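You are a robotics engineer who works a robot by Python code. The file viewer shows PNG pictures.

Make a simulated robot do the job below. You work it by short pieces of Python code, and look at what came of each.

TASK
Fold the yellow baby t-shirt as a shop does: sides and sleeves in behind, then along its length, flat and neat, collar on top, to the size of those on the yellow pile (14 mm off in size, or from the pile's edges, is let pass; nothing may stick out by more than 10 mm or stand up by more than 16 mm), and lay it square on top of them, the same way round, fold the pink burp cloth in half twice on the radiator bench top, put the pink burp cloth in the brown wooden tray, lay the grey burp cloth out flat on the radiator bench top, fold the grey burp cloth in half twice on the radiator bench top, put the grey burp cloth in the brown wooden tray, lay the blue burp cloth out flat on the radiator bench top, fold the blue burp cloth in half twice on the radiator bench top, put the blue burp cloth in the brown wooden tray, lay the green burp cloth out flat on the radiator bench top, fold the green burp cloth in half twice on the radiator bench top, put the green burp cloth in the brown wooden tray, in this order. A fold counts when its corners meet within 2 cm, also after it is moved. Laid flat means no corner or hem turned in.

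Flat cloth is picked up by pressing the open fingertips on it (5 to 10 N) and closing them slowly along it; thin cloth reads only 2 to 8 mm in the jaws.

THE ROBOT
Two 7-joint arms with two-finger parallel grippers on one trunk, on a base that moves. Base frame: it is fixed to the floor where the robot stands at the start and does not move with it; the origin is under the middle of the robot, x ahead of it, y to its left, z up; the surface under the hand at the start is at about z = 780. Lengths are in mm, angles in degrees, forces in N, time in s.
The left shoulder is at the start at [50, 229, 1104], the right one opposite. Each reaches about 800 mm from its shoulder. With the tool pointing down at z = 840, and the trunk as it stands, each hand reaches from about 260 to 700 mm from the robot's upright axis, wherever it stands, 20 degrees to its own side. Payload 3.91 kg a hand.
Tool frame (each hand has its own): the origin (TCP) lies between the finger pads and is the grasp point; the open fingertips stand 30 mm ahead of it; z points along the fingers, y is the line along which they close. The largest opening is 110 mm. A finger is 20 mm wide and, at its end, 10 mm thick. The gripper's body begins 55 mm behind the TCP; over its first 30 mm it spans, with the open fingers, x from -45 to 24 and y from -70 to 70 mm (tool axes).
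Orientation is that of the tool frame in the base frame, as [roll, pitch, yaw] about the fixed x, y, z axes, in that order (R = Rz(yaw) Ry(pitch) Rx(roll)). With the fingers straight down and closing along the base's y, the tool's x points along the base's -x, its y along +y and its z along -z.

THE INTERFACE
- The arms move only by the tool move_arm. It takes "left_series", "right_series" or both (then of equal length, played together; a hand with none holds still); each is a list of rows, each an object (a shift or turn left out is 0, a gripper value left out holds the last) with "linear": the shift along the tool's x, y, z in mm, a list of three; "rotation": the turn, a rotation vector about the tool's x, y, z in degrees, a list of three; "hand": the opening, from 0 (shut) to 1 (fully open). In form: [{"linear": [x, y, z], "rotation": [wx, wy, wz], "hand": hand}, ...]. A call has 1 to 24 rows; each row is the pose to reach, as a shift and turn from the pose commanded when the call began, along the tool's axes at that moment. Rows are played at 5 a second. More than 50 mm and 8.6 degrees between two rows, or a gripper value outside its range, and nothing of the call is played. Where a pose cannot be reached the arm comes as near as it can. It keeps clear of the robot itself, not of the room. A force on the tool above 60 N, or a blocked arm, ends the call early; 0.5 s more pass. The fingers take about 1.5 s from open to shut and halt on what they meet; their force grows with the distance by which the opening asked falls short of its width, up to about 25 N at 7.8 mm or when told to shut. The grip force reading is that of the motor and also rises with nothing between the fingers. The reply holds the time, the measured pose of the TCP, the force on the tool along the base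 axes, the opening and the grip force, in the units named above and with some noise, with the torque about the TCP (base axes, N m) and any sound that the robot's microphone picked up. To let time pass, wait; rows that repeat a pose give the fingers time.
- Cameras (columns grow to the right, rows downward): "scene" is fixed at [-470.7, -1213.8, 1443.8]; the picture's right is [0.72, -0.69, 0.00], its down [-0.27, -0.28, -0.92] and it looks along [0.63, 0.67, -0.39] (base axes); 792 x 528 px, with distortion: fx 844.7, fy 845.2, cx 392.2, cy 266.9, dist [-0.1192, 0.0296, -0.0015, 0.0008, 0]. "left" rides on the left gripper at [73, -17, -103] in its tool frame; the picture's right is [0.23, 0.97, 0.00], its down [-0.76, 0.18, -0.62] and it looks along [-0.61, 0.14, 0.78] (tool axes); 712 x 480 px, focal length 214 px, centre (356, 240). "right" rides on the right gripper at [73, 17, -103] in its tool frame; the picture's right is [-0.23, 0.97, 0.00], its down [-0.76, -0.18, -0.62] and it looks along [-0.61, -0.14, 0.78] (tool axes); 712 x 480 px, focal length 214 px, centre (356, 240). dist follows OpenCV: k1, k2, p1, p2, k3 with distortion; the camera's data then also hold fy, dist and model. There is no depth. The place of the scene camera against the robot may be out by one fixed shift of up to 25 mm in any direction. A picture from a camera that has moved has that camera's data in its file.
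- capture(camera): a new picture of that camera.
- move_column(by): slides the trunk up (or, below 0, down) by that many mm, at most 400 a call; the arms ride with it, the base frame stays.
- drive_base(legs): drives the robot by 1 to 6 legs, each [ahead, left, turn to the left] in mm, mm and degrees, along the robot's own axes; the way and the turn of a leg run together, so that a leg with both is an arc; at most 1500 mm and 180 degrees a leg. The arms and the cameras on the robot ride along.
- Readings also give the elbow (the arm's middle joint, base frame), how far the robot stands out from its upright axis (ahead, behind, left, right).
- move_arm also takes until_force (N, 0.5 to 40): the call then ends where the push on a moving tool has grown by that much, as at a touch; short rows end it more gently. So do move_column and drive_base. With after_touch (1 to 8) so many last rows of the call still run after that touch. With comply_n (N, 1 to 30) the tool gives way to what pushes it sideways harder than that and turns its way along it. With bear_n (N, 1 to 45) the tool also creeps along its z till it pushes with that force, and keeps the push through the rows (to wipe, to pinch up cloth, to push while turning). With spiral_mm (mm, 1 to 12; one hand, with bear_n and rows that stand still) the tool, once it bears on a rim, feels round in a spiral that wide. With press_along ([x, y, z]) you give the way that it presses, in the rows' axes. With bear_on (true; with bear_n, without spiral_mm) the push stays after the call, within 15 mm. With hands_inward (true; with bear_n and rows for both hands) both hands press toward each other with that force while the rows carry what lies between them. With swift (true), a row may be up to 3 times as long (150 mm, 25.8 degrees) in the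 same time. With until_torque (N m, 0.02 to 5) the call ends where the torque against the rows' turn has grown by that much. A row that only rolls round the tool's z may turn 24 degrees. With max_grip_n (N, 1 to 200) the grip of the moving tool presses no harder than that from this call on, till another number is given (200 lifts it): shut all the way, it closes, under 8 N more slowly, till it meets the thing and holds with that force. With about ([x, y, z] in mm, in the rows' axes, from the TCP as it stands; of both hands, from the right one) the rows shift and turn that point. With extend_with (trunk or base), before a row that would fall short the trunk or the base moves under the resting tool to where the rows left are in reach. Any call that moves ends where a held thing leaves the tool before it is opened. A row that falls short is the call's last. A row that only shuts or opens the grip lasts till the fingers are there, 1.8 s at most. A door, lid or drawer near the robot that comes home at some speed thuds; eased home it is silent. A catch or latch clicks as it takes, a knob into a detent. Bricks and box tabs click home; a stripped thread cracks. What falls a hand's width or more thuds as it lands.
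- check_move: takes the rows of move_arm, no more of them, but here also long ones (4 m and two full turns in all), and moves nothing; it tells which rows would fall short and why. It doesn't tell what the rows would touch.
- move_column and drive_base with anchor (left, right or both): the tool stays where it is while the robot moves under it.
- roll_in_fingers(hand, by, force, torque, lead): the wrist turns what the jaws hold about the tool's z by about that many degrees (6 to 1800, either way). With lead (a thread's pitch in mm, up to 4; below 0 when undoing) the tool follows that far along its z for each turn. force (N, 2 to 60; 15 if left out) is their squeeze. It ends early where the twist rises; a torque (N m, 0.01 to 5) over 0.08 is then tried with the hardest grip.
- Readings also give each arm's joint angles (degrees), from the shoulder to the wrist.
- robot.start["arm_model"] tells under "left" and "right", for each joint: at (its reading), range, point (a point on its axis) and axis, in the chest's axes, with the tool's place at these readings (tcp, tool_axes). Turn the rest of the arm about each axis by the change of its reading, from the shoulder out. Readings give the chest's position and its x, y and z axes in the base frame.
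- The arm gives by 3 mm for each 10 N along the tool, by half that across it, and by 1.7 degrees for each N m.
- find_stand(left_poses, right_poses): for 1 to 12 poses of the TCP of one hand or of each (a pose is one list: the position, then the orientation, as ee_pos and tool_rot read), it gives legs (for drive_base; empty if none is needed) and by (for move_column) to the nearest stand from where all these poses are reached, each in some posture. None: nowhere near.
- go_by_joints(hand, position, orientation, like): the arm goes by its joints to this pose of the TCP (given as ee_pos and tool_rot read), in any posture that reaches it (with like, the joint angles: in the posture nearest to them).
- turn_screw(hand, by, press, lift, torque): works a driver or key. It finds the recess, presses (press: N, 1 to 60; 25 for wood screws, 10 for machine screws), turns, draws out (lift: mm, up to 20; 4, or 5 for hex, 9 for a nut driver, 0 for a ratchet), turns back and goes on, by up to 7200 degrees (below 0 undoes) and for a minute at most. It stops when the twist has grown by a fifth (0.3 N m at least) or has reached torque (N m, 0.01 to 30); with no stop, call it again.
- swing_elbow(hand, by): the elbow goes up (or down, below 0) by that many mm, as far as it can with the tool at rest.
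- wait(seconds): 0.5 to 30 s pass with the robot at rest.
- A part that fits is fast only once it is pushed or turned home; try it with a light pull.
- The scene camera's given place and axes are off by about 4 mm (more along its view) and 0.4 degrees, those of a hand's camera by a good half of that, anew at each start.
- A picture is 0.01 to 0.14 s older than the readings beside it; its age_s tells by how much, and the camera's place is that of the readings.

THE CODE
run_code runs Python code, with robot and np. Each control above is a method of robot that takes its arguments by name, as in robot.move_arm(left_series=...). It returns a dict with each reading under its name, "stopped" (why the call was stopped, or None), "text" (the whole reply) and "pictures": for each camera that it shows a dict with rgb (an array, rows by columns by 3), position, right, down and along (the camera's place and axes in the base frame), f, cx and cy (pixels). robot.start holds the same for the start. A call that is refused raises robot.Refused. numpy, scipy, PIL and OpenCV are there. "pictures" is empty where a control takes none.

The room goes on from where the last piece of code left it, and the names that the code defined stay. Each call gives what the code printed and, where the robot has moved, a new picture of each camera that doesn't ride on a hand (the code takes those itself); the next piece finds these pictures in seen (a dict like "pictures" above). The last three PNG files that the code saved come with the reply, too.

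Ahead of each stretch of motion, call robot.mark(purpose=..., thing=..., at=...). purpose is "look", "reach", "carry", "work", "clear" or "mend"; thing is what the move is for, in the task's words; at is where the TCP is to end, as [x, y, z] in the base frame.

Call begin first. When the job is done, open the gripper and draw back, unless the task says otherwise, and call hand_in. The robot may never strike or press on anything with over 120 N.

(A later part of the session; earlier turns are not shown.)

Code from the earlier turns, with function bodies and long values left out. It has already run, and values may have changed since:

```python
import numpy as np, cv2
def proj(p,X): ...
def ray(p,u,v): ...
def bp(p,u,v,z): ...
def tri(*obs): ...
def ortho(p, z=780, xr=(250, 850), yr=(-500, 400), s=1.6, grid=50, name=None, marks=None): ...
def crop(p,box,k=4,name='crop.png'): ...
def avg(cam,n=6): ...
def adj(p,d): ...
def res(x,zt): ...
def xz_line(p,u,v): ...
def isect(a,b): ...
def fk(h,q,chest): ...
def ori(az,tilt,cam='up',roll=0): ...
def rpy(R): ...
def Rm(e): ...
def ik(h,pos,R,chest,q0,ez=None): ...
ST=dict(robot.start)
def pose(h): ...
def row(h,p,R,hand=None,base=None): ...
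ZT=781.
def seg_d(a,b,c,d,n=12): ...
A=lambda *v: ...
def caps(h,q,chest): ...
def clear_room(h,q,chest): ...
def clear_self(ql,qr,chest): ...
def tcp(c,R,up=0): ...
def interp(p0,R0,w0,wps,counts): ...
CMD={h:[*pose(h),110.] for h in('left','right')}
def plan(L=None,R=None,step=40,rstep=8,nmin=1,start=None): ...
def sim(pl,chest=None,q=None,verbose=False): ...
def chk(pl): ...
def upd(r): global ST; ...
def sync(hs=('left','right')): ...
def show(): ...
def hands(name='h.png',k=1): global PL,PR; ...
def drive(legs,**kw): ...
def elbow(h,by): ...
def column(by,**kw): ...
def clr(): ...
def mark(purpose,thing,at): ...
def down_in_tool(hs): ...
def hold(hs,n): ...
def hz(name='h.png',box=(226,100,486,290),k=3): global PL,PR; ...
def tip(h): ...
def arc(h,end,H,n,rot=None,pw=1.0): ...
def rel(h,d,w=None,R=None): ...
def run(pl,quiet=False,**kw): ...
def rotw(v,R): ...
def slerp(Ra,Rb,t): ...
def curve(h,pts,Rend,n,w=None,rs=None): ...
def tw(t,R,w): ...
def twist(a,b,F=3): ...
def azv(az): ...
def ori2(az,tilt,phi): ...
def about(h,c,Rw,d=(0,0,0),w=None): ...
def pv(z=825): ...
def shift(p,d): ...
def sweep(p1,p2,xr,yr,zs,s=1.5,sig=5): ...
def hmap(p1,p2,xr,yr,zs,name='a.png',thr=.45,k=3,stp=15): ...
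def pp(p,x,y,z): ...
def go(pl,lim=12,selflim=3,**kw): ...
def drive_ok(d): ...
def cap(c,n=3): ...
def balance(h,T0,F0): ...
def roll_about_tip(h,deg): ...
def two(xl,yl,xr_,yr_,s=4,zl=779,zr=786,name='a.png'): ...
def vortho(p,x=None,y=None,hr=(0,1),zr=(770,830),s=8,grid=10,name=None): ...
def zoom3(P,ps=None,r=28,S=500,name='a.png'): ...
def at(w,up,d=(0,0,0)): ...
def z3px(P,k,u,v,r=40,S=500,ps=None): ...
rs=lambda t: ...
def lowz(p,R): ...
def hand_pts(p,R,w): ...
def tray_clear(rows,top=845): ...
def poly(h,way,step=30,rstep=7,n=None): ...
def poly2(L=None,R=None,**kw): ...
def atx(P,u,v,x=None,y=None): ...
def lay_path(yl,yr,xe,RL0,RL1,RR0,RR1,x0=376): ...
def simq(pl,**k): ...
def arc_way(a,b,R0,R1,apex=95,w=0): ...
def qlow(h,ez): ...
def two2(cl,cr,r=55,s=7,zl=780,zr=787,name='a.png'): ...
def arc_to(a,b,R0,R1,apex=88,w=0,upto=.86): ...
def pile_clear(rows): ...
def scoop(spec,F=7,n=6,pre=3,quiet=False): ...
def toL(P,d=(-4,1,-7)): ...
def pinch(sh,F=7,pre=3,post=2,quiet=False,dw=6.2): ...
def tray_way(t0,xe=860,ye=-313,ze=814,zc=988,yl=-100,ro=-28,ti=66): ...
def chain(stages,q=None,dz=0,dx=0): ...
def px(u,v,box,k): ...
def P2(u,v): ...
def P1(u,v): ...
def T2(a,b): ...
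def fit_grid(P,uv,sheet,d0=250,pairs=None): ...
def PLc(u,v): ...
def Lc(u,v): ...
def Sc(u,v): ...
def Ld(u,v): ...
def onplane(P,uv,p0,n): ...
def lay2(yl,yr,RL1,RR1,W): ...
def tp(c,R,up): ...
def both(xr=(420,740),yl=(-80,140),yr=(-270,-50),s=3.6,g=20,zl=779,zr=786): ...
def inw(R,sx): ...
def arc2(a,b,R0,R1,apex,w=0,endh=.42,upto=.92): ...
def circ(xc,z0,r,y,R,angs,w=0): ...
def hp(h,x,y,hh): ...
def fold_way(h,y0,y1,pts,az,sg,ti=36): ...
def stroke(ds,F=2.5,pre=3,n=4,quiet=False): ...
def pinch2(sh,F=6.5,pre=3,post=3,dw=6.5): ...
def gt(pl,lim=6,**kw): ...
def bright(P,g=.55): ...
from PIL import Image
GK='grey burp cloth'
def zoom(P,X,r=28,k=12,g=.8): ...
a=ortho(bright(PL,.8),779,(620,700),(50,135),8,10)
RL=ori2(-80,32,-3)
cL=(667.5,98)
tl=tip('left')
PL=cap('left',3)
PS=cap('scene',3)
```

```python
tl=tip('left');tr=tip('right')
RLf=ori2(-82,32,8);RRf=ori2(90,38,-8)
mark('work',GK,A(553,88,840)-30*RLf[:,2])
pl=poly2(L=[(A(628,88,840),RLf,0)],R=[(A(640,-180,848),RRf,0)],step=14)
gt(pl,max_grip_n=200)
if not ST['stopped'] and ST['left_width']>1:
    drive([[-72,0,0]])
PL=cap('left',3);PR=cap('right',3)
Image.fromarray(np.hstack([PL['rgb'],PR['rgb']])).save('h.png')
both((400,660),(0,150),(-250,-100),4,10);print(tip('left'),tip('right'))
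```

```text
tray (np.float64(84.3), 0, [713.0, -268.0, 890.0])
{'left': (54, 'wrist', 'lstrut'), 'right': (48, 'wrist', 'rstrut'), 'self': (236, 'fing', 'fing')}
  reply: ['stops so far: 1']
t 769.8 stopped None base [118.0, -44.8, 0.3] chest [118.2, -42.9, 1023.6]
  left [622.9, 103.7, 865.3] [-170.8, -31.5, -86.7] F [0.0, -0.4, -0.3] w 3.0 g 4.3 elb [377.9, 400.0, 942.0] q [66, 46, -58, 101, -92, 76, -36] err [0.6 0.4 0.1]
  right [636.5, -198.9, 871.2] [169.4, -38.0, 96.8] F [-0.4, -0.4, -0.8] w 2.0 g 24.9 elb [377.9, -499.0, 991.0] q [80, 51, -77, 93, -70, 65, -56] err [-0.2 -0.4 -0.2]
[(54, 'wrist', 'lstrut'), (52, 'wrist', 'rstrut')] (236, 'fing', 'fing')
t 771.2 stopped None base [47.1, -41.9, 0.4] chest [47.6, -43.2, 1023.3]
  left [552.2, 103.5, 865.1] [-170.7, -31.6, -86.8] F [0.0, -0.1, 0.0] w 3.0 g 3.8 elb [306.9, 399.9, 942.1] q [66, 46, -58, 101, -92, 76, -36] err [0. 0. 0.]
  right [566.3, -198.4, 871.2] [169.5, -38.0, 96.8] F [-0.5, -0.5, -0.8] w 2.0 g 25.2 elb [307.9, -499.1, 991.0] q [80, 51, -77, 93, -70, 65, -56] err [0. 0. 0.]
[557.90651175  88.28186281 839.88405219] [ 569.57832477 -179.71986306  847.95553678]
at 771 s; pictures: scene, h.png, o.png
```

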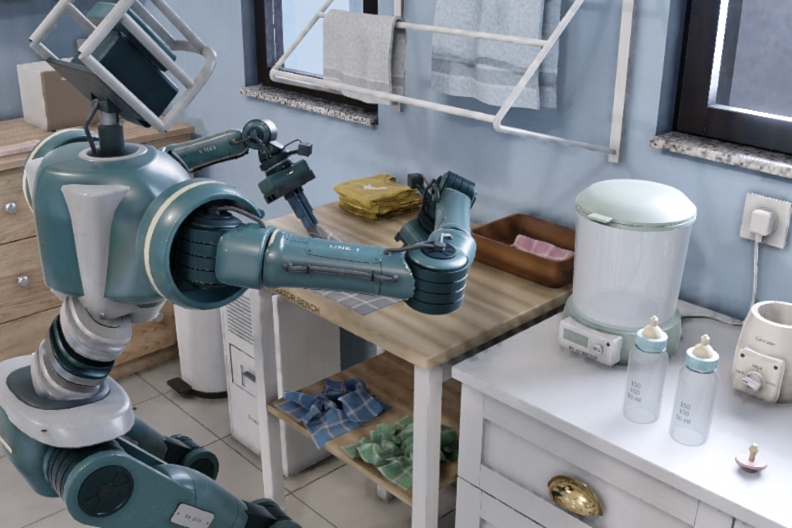

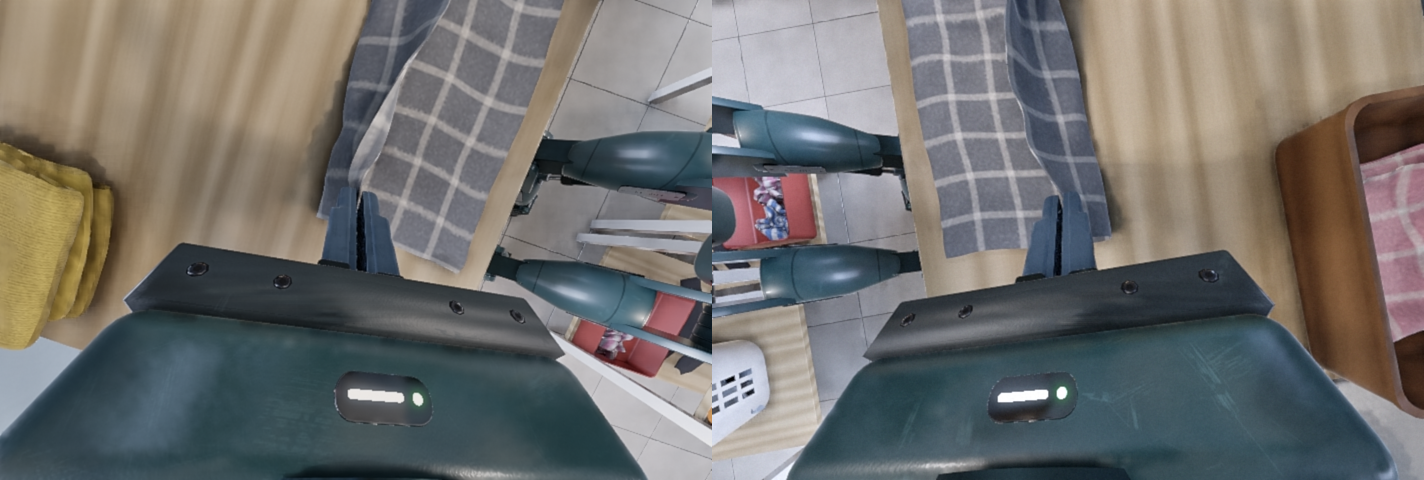

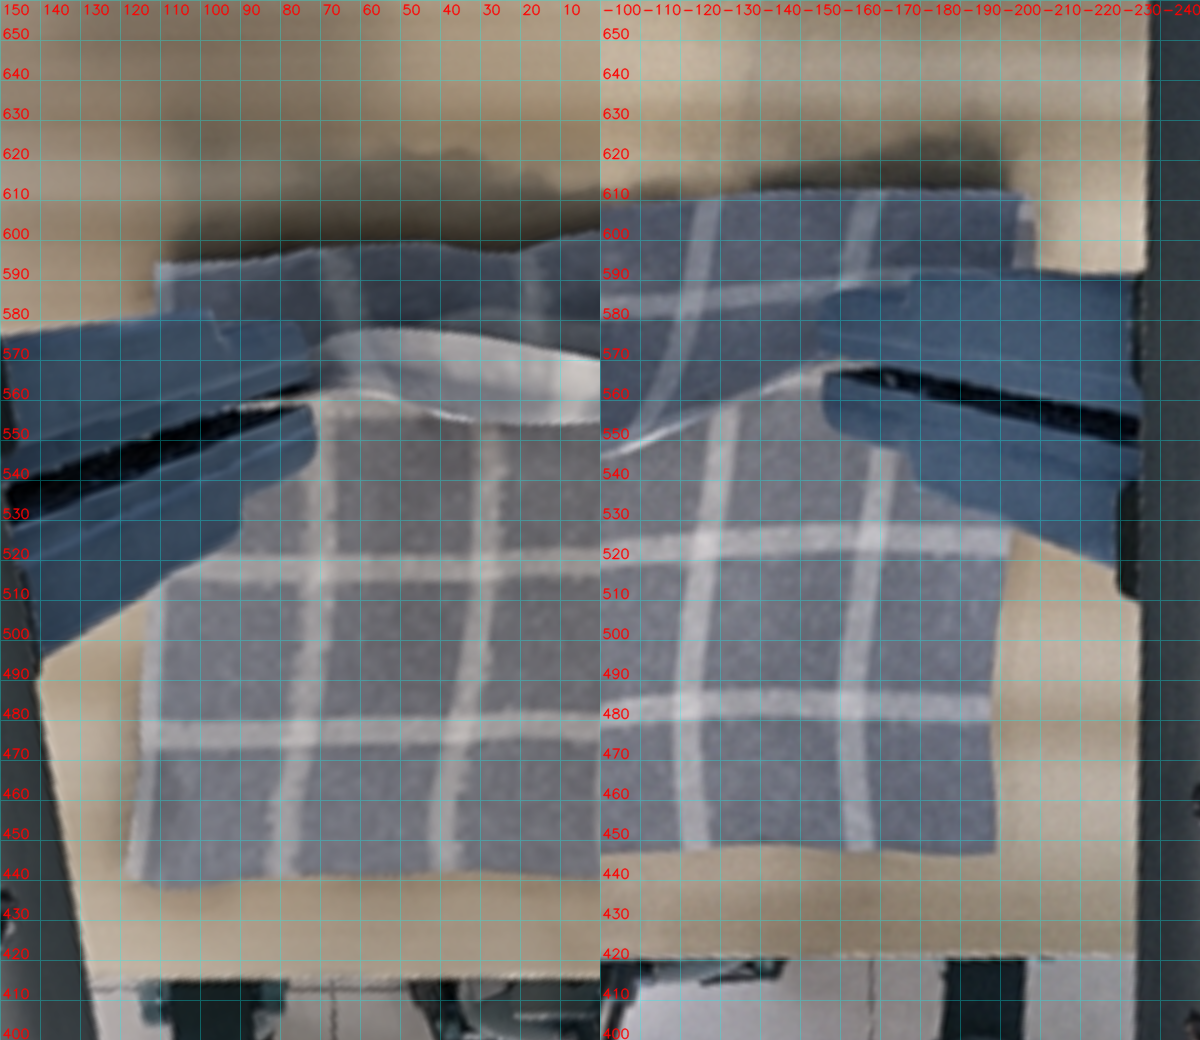

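```python
WL=fold_way('left',91,98,[(535,50,12),(505,32,17),(483,17,20),(470,7,20)],-82,1,32)
WR=fold_way('right',-180,-182,[(540,50,12),(505,32,17),(480,17,20),(466,7,20)],90,-1,36)
mark('work',GK,WL[-1][0]-30*WL[-1][1][:,2])
pl=poly2(L=WL,R=WR,step=16)
print([round(lowz(*pl[h][-1][:2]),1) for h in pl])
go(pl)
PL=cap('left',3);PR=cap('right',3)
Image.fromarray(np.hstack([PL['rgb'],PR['rgb']])).save('h.png')
both((400,620),(0,150),(-250,-100),4,10,781,788);print(tip('left'),tip('right'))
```

```text
[np.float64(811.4), np.float64(812.8)]
{'left': (89, 'wrist', 'bar'), 'right': (77, 'wrist', 'bar'), 'self': (237, 'fing', 'fing')}
  reply: ['stops so far: 1']
t 773.8 stopped None base [46.7, -41.9, 0.4] chest [47.1, -43.2, 1023.3]
  left [458.7, 112.2, 814.0] [-156.8, -29.9, -94.1] F [-0.1, -0.2, 0.0] w 3.0 g 3.9 elb [226.0, 453.8, 934.1] q [52, 63, -59, 129, -110, 60, -27] err [-0.5 -0.3  0.1]
  right [457.8, -199.2, 820.1] [156.0, -33.6, 103.7] F [-0.4, -0.6, -0.6] w 2.0 g 24.7 elb [227.0, -552.2, 983.8] q [72, 68, -81, 125, -94, 47, -42] err [0.1 0.4 0.3]
[(200, 'wrist', 'lstrut'), (193, 'wrist', 'bar')] (246, 'fing', 'fing')
[470.  98. 790.] [ 466. -182.  797.]
at 774 s; pictures: scene, h.png, o.png
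```

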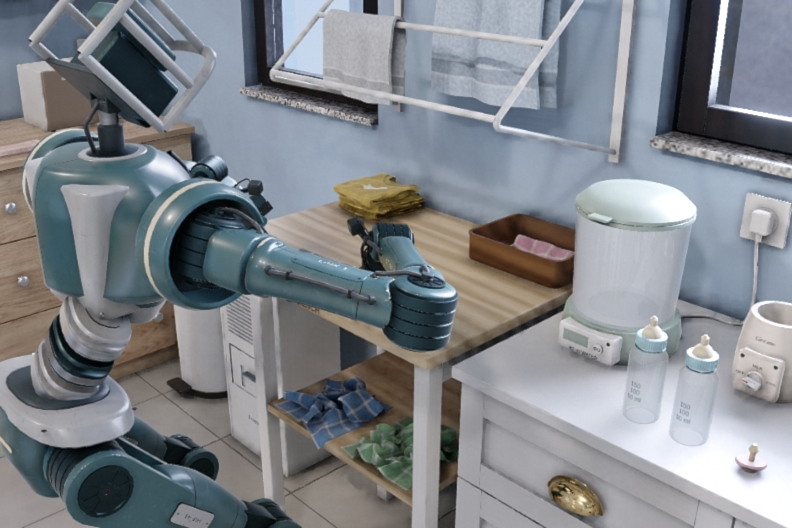

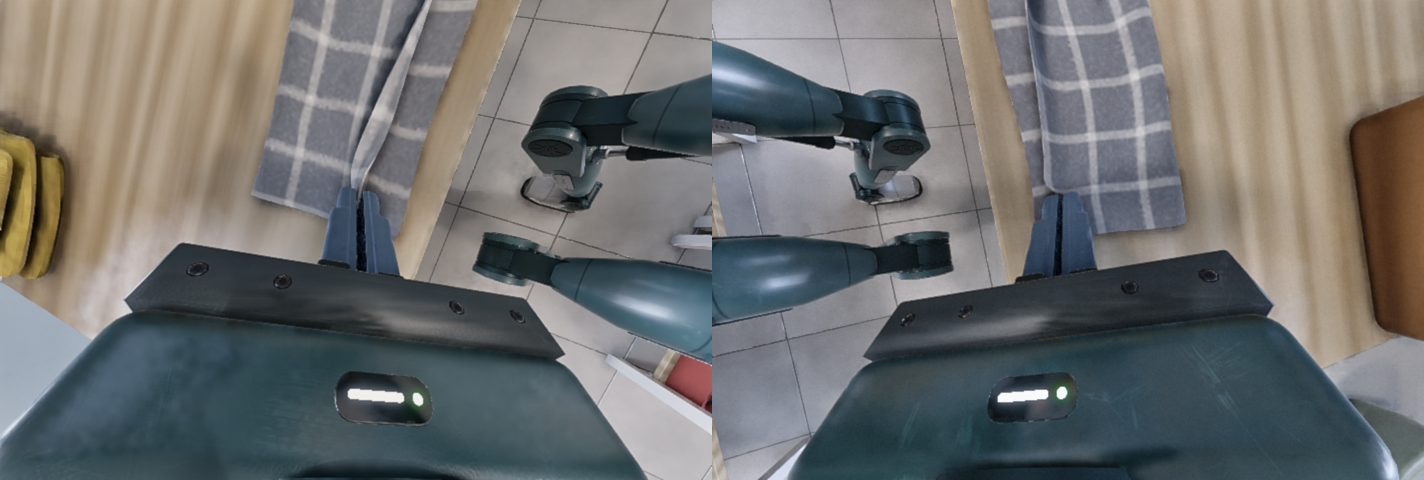

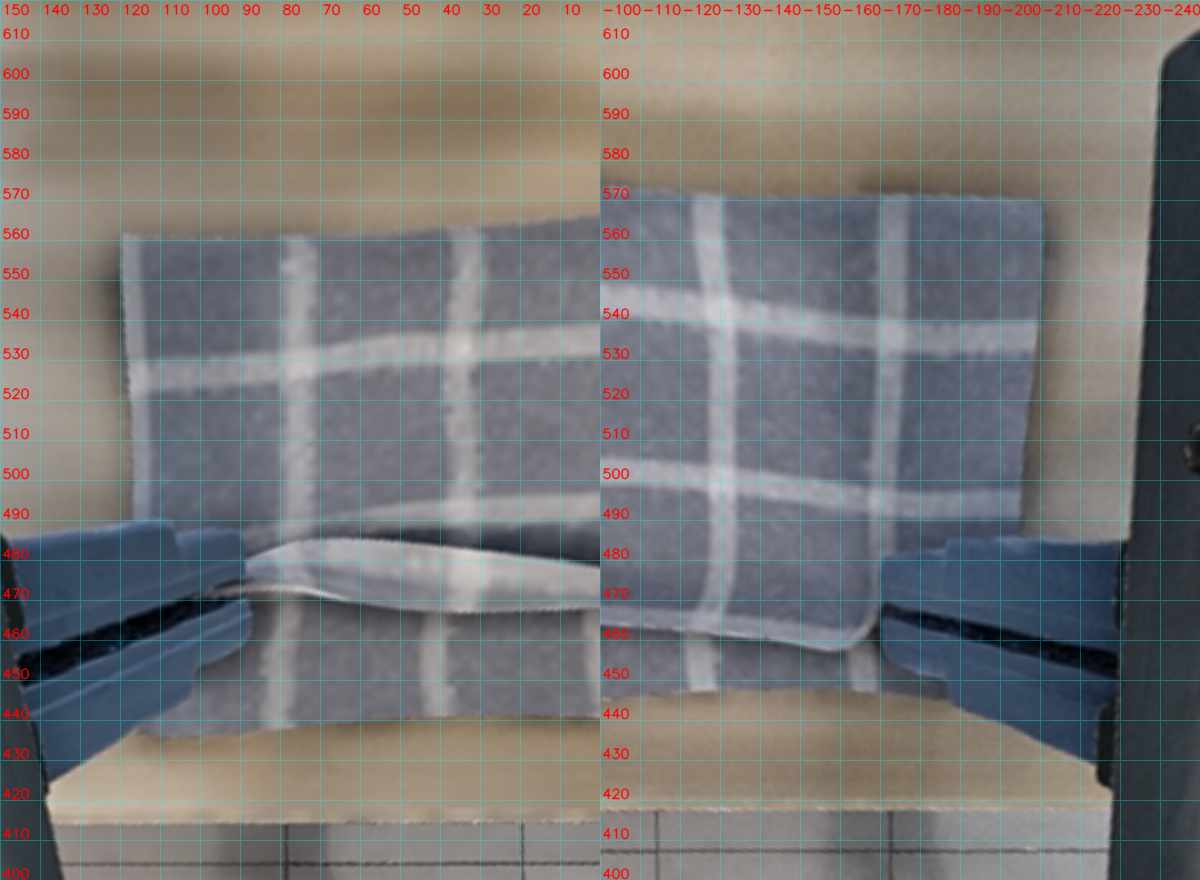

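```python
(pl_,Rl,_),(pr_,Rr,_)=CMD['left'],CMD['right']
mark('clear',GK,pl_+A(-20,6,34))
rows=lambda p,R,s:[(p+A(-6,0,0),R,0),(p+A(-12,0,-1),R,13),(p+A(-18,0,0),R,24),(p+A(-24,0,3),R,32),(p+A(-27,2*s,12),R,32)]
pl={'left':rows(pl_,Rl,1),'right':rows(pr_,Rr,-1)}
RLs=ori2(-86,30,0);RRs=ori2(88,32,0)
sv={h:list(CMD[h]) for h in CMD}
for h in pl: CMD[h]=list(pl[h][-1])
p2=poly2(L=[(A(448,92,828),slerp(Rl,RLs,.6),32)],R=[(A(452,-176,835),slerp(Rr,RRs,.6),32)],step=18)
for h in pl: CMD[h]=sv[h];pl[h]+=p2[h]
go(pl)
PL=cap('left',4);PR=cap('right',4)
Image.fromarray(np.hstack([PL['rgb'],PR['rgb']])).save('h.png')
both((410,600),(-40,140),(-230,-50),4.5,10,781,788);print(tip('left'),tip('right'))
```

```text
{'left': (155, 'wrist', 'bar'), 'right': (144, 'wrist', 'bar'), 'self': (233, 'cam', 'cam')}
  reply: ['stops so far: 1']
t 775.8 stopped None base [46.7, -41.9, 0.4] chest [47.0, -43.0, 1022.7]
  left [442.7, 106.9, 853.9] [-170.8, -30.5, -89.2] F [0.2, -0.1, 0.1] w 32.5 g 0.1 elb [249.2, 445.0, 943.9] q [59, 59, -56, 125, -92, 73, -27] err [-0.3  0.   0.3]
  right [449.1, -192.3, 860.4] [170.3, -33.3, 94.2] F [-0.4, -0.5, -0.8] w 31.5 g 0.1 elb [250.2, -541.1, 998.9] q [80, 64, -79, 123, -81, 61, -36] err [0.9 0.3 0.7]
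[(155, 'wrist', 'bar'), (144, 'wrist', 'bar')] (234, 'cam', 'cam')
[448.  92. 828.] [ 452. -176.  835.]
at 776 s; pictures: scene, h.png, o.png
```

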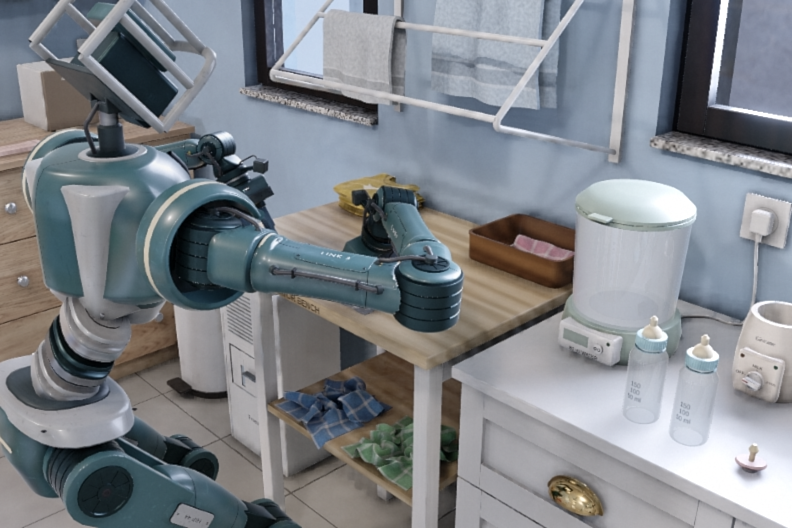

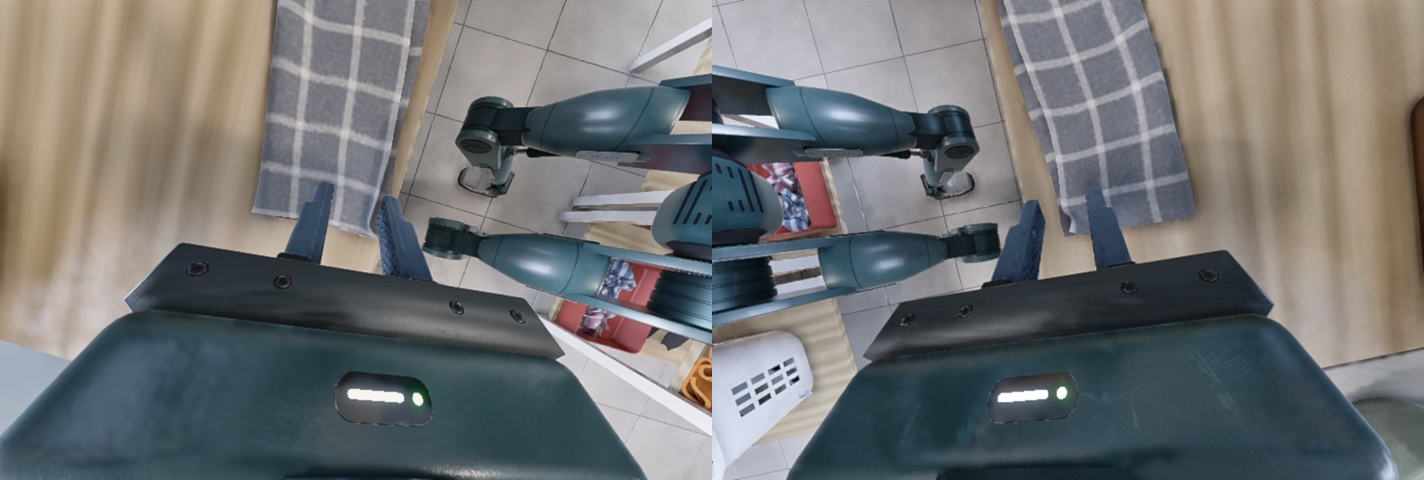

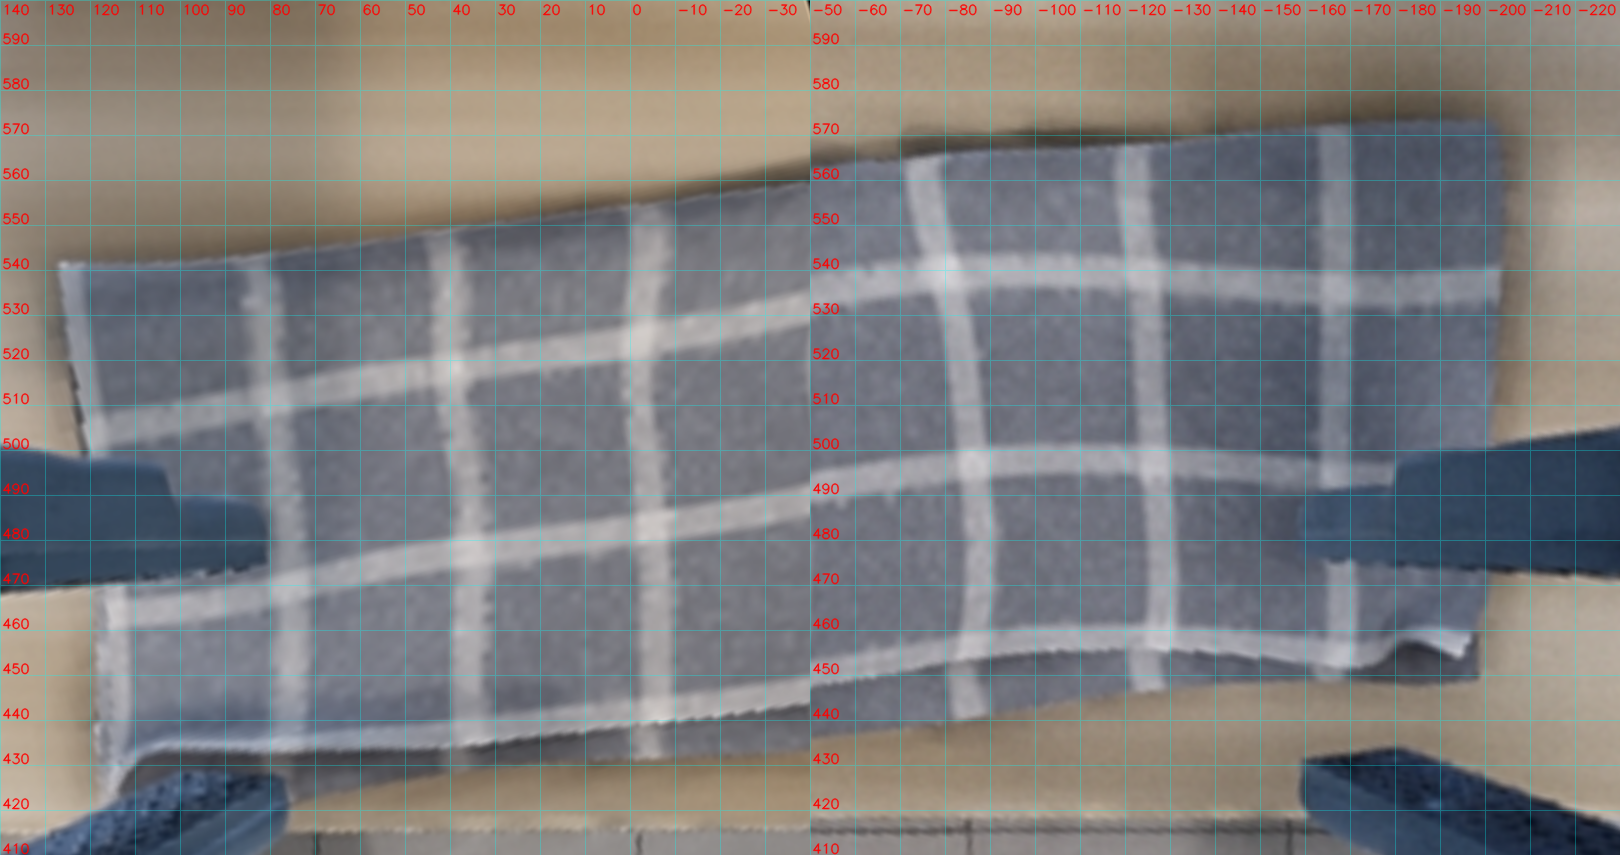

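```python
RLs=ori2(-84,30,0);RRs=ori2(88,30,0)
cL=(438,80);cR=(461,-158)
mark('work',GK,tcp((462,122),RLs,0))
pl=poly2(L=[(tp((441,80),RLs,20),RLs,0),(tp(cL,RLs,4),RLs,0)],R=[(tp((460,-160),RRs,27),RRs,0),(tp(cR,RRs,10),RRs,0)],step=10)
go(pl,quiet=True)
Lp,Rp_=CMD['left'][0].copy(),CMD['right'][0].copy()
dl=[(0,0)]*3+[(6,2),(13,5),(20,10),(25,18),(27,27),(27,36),(27,45)];dr=[(0,0)]*3+[(0,-2),(0,-6),(0,-12),(0,-20),(0,-29),(0,-38),(0,-47)]
pl={'left':[(Lp+A(*d,0),RLs,0) for d in dl],'right':[(Rp_+A(*d,0),RRs,0) for d in dr]}
go(pl,bear_n=2.5,press_along=down_in_tool(['left','right']))
for h in('left','right'): print(h,round(pose(h)[0][2]-tcp((0,0),CMD[h][1])[2]+ZT,1),tip(h))
tl,tr=tip('left'),tip('right')
R2=ori2(40,34,2);RLp=ori2(-62,42,0)
mark('reach',GK,tcp((505,-200),R2,50))
pl=poly2(L=[(tl+A(0,6,20),RLs,0),(A(490,160,860),RLp,30)],R=[(tr+A(0,-5,20),RRs,0),(A(495,-205,850),R2,40)],step=24)
go(pl)
PL=cap('left',4);PR=cap('right',4)
Image.fromarray(np.hstack([PL['rgb'],PR['rgb']])).save('h.png')
both((410,600),(-40,140),(-230,-50),4.5,10,781,788)
```

```text
{'left': (153, 'wrist', 'bar'), 'right': (129, 'wrist', 'bar'), 'self': (182, 'cam', 'cam')}
  reply: ['stops so far: 1']
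{'left': (142, 'wrist', 'lstrut'), 'right': (141, 'wrist', 'bar'), 'self': (182, 'cam', 'cam')}
  reply: ['stops so far: 1']
t 780.0 stopped None base [46.7, -41.9, 0.4] chest [46.9, -42.8, 1022.7]
  left [463.5, 133.9, 808.0] [179.9, -29.9, -84.1] F [0.0, -0.3, 0.0] w 0.0 g 19.4 elb [247.1, 442.1, 931.0] q [55, 58, -58, 114, -88, 74, -36] err [0. 0. 0.]
  right [461.6, -211.9, 815.4] [179.7, -30.4, 88.2] F [-0.3, 1.0, 3.6] w 0.0 g 18.4 elb [260.1, -534.0, 984.9] q [76, 62, -81, 114, -79, 65, -40] err [0. 0. 0.]
[(147, 'wrist', 'lstrut'), (147, 'wrist', 'bar')] (273, 'cam', 'cam')
left 778.0 [464.98513975 119.01922568 781.99313714]
right 785.5 [ 462.23384201 -196.73161995  789.52494462]
{'left': (128, 'cam', 'bar'), 'right': (129, 'cam', 'bar'), 'self': (282, 'cam', 'cam')}
  reply: ['stops so far: 1']
t 782.1 stopped None base [46.7, -41.9, 0.4] chest [47.1, -43.0, 1023.0]
  left [480.3, 177.1, 882.4] [-179.9, -42.1, -62.0] F [0.0, -0.2, -0.1] w 30.0 g 0.1 elb [191.2, 477.1, 969.9] q [54, 72, -49, 120, -82, 61, -21] err [-0.3 -0.6  0.1]
  right [481.9, -216.6, 873.6] [-177.6, -33.6, 38.5] F [-0.1, -0.6, -0.5] w 40.2 g 0.1 elb [248.3, -544.0, 1011.8] q [85, 65, -82, 127, -102, 62, 26] err [-0.8 -0.2 -1.3]
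[(128, 'cam', 'bar'), (130, 'cam', 'bar')] (330, 'fing', 'fing')
at 782 s; pictures: scene, h.png, o.png
```

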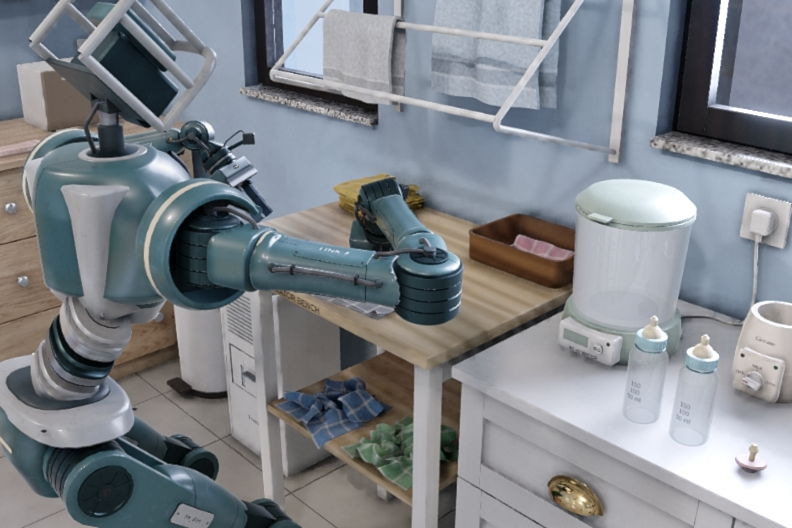

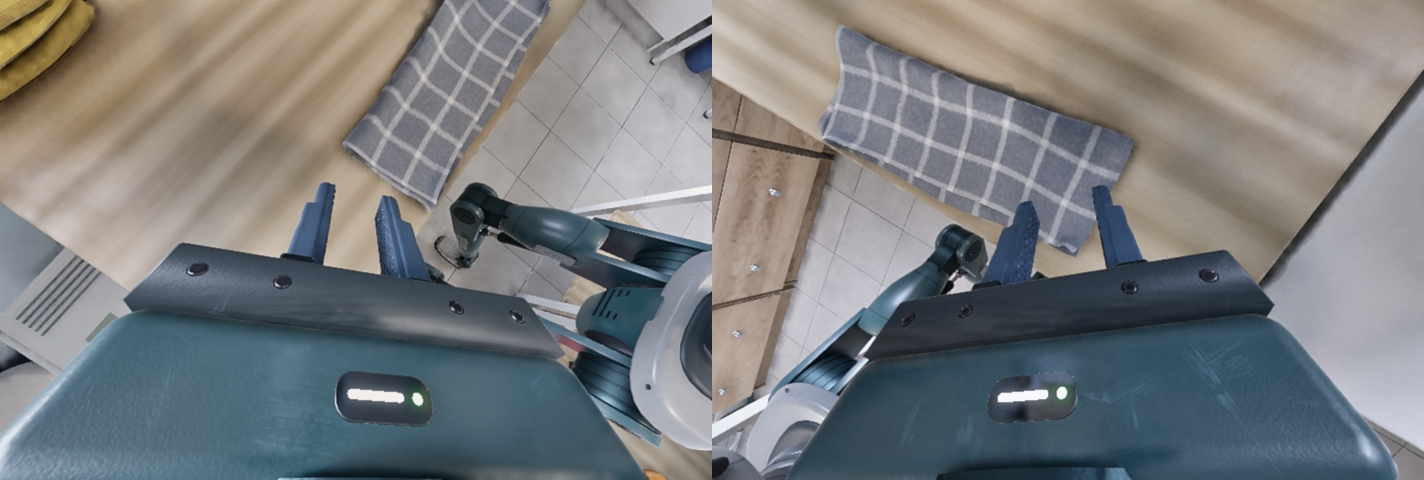

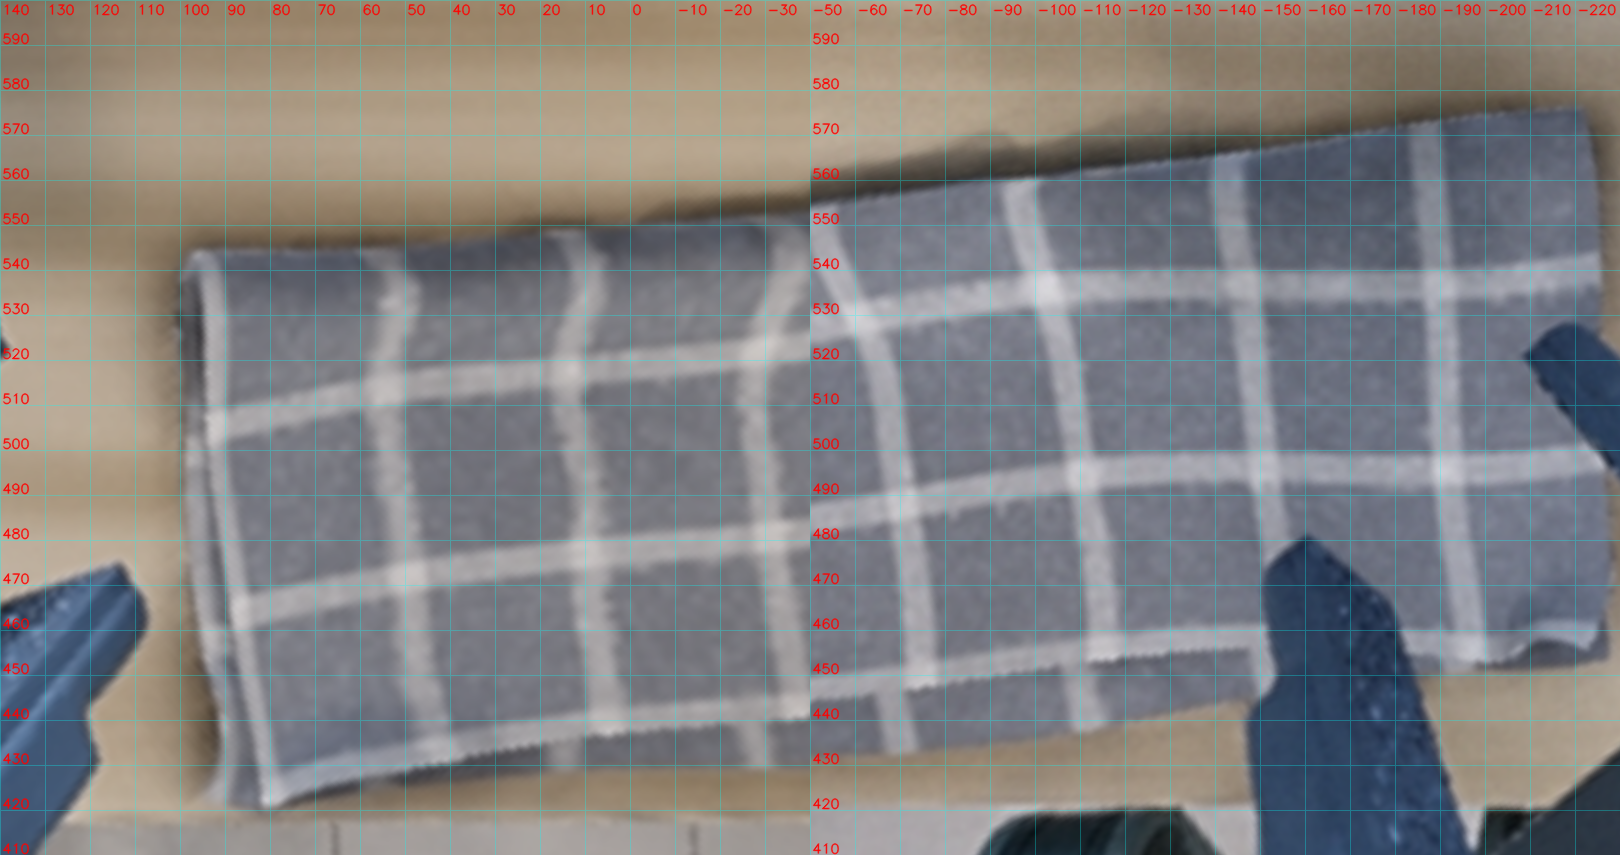

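```python
R2=ori2(3,36,3);c=(503,-212.5)
mark('reach',GK,tcp(c,R2,5))
go({'right':poly('right',[(tp(c,R2,26),slerp(CMD['right'][1],R2,.8),40),(tp(c,R2,8),R2,40)],step=16)})
PR=cap('right',3)
a=ortho(bright(PR,.9),788,(440,590),(-260,-160),6,10)
pinch2({'right':A(-1,17,0)},F=6.5)
PR=cap('right',3)
b=ortho(bright(PR,.9),788,(440,590),(-260,-160),6,10)
Image.fromarray(np.hstack([a,b])).save('o.png')
Image.fromarray(zoom(PR,tip('right'),70,6)).save('r.png');print(tip('right'))
```

```text
{'right': (132, 'cam', 'bar'), 'self': (284, 'fing', 'body')}
  reply: ['stops so far: 1']
t 783.6 stopped None base [46.7, -41.9, 0.4] chest [47.1, -42.9, 1023.0]
  left [480.2, 177.3, 882.3] [-179.8, -42.1, -62.1] F [-0.3, -0.1, 0.0] w 30.0 g 0.0 elb [191.2, 477.1, 969.9] q [54, 72, -49, 120, -82, 61, -21] err [-0.4 -0.4  0. ]
  right [490.8, -215.6, 816.4] [-176.7, -35.8, 1.0] F [0.0, -0.9, 0.0] w 40.2 g 0.0 elb [287.1, -513.9, 976.0] q [76, 55, -86, 131, -135, 78, 78] err [-1.1 -1.  -1.5]
[(128, 'cam', 'bar'), (184, 'cam', 'bar')] (286, 'fing', 'body')
  reply: ['stops so far: 1']
right contact z 785.3 w 
t 786.4 stopped None base [46.7, -41.9, 0.4] chest [46.7, -43.0, 1023.0]
  left [479.9, 177.3, 882.5] [-179.8, -42.1, -62.1] F [0.1, -0.2, 0.0] w 30.0 g 0.0 elb [191.2, 477.1, 969.9] q [54, 72, -49, 120, -82, 61, -21] err [-0.7 -0.4  0.2]
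  right [491.1, -199.0, 814.2] [-176.5, -36.3, 0.6] F [-0.7, -2.9, 7.6] w 4.8 g 7.5 elb [300.1, -502.0, 970.0] q [75, 52, -86, 130, -137, 80, 80] err [0. 0. 0.]
[ 508.80711804 -196.9830081   790.06724809]
at 786 s; pictures: scene, o.png, r.png
```

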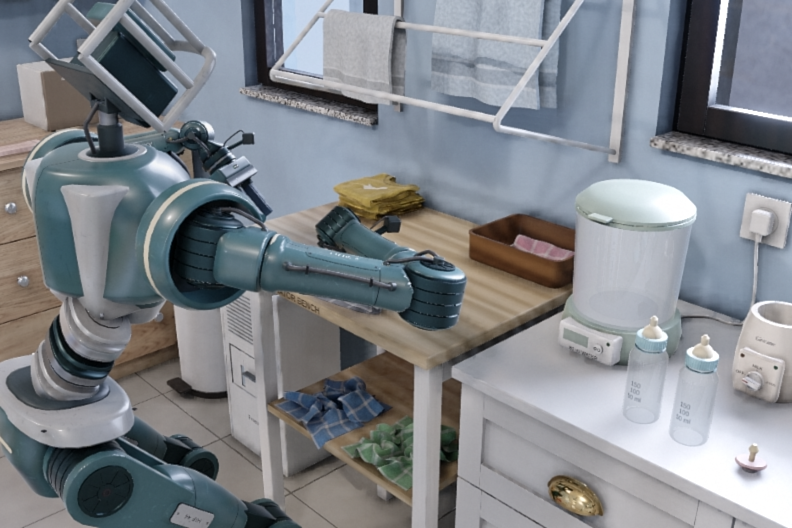

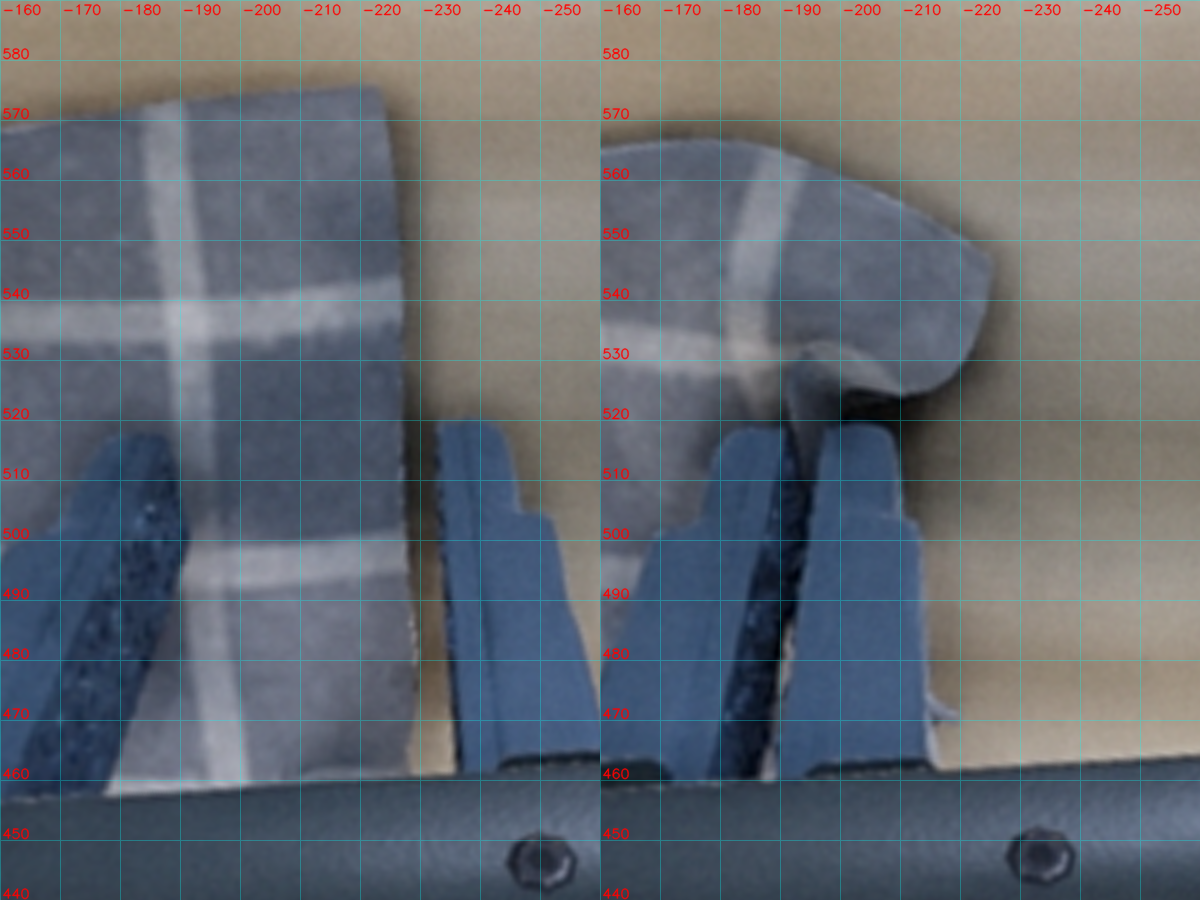

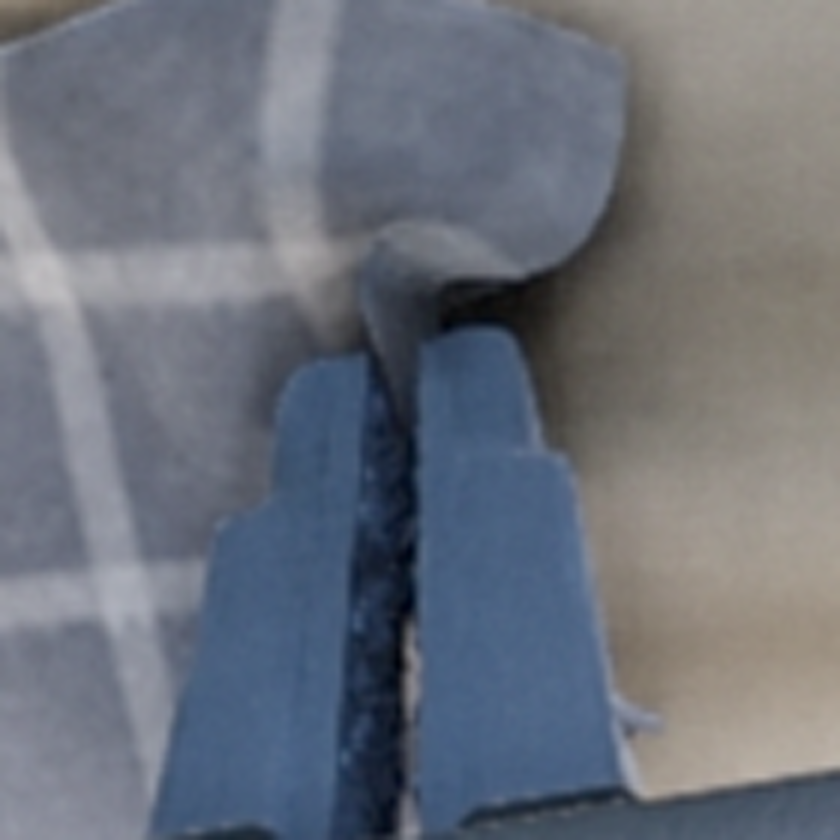

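```python
def w2(pts,x0,x1,az0,az1,ti=36):
    y0,y1=pts[0][0],pts[-1][0]
    return [(hp('right',x0+(x1-x0)*(y-y0)/(y1-y0),y,hh),ori2(az0+(az1-az0)*(y-y0)/(y1-y0),ti,ro),0) for y,hh,ro in pts]
W=w2([(-192,24,1),(-168,62,-3),(-135,84,-7)],508,503,3,4)
mark('work',GK,W[-1][0]-30*W[-1][1][:,2])
go({'right':poly('right',W,step=20)})
PL=cap('left',4);PR=cap('right',4);PS=cap('scene',3)
Image.fromarray(np.hstack([PL['rgb'],PR['rgb']])).save('h.png')
Image.fromarray(np.hstack([zoom(PL,tip('right')-A(0,0,35),56,6),zoom(PR,tip('right')-A(0,0,20),84,4)])).save('o.png')
```

```text
{'right': (118, 'cam', 'bar'), 'self': (210, 'fing', 'body')}
  reply: ['stops so far: 1']
t 788.1 stopped None base [46.7, -41.9, 0.4] chest [47.2, -43.3, 1020.8]
  left [480.2, 177.1, 882.6] [-179.8, -42.1, -62.1] F [-0.1, -0.3, -0.1] w 30.0 g 0.1 elb [192.1, 476.9, 967.9] q [54, 72, -49, 120, -81, 61, -21] err [-0.4 -0.6  0.3]
  right [484.5, -133.1, 895.4] [171.3, -35.0, 9.3] F [0.1, -0.9, -0.2] w 3.5 g 4.2 elb [370.1, -420.8, 1014.0] q [88, 32, -82, 125, -123, 100, 81] err [0. 0. 0.]
[(128, 'cam', 'bar'), (119, 'cam', 'bar')] (210, 'fing', 'body')
at 788 s; pictures: scene, h.png, o.png
```

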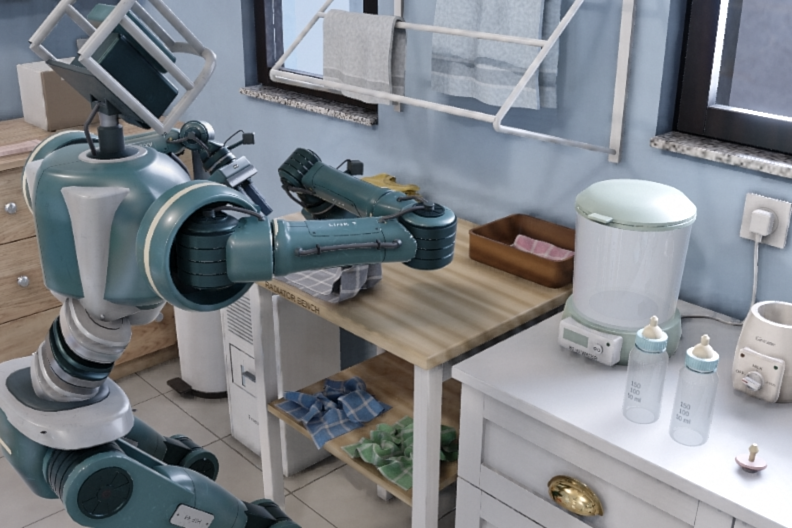

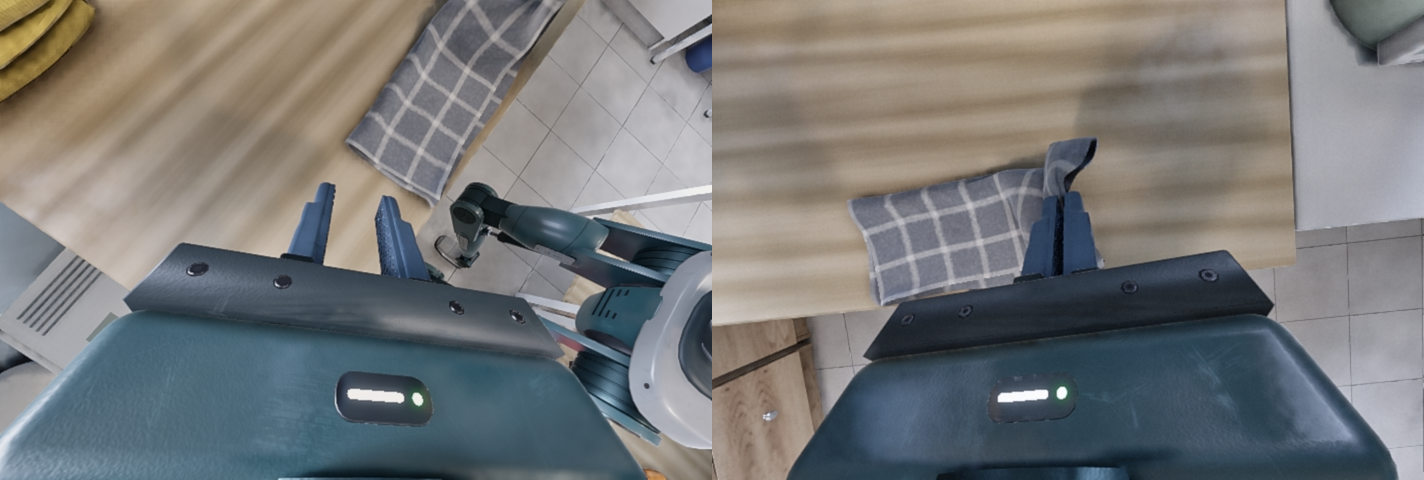

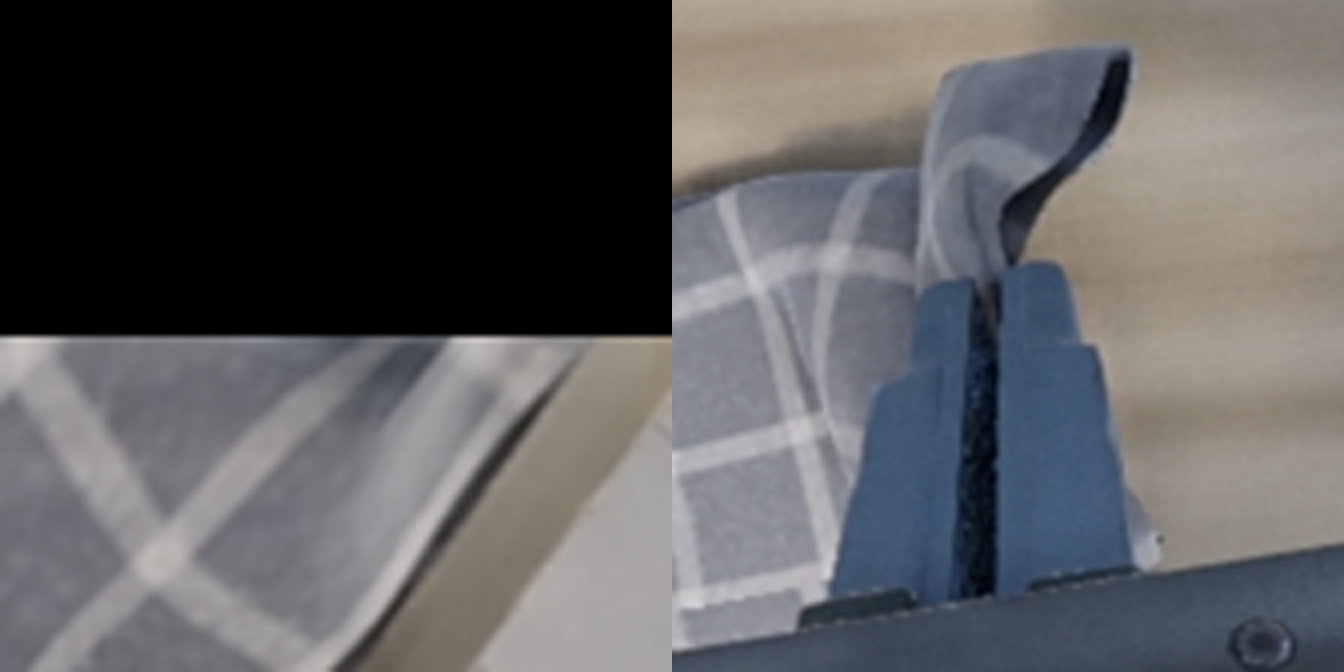

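```python
W=w2([(-92,90,-11),(-45,80,-17),(-4,57,-20),(24,37,-20),(44,22,-22),(58,11,-23)],499,480,4,4)
RLp=ori2(-72,48,0)
mark('work',GK,W[-1][0]-30*W[-1][1][:,2])
pl=poly2(L=[(A(490,225,872),ori2(-68,46,0),30),(A(490,262,872),RLp,30)],R=W,step=20)
print(lowz(*pl['right'][-1][:2]))
go(pl)
PL=cap('left',4);PR=cap('right',4)
Image.fromarray(np.hstack([PL['rgb'],PR['rgb']])).save('h.png')
both((400,600),(-20,140),(-100,140),4,10,783,790)
```

```text
812.6010039542663
{'left': (114, 'cam', 'lstrut'), 'right': (116, 'cam', 'bar'), 'self': (107, 'fing', 'body')}
  reply: ['stops so far: 1']
t 791.0 stopped None base [46.7, -41.9, 0.4] chest [47.1, -43.3, 1022.6]
  left [482.5, 282.8, 891.3] [179.7, -48.1, -71.4] F [0.1, -0.3, -0.2] w 30.0 g 0.0 elb [147.9, 491.0, 994.1] q [48, 82, -44, 103, -54, 68, -60] err [-0.6 -0.4 -0.8]
  right [462.2, 67.2, 822.9] [152.2, -32.7, 19.8] F [0.4, -0.9, 0.5] w 3.5 g 4.5 elb [387.0, -164.0, 1055.9] q [98, -17, -107, 88, -114, 98, 94] err [ 0.5  1.  -0.4]
[(127, 'cam', 'lstrut'), (138, 'elbow', 'bar')] (105, 'fing', 'body')
at 791 s; pictures: scene, h.png, o.png
```

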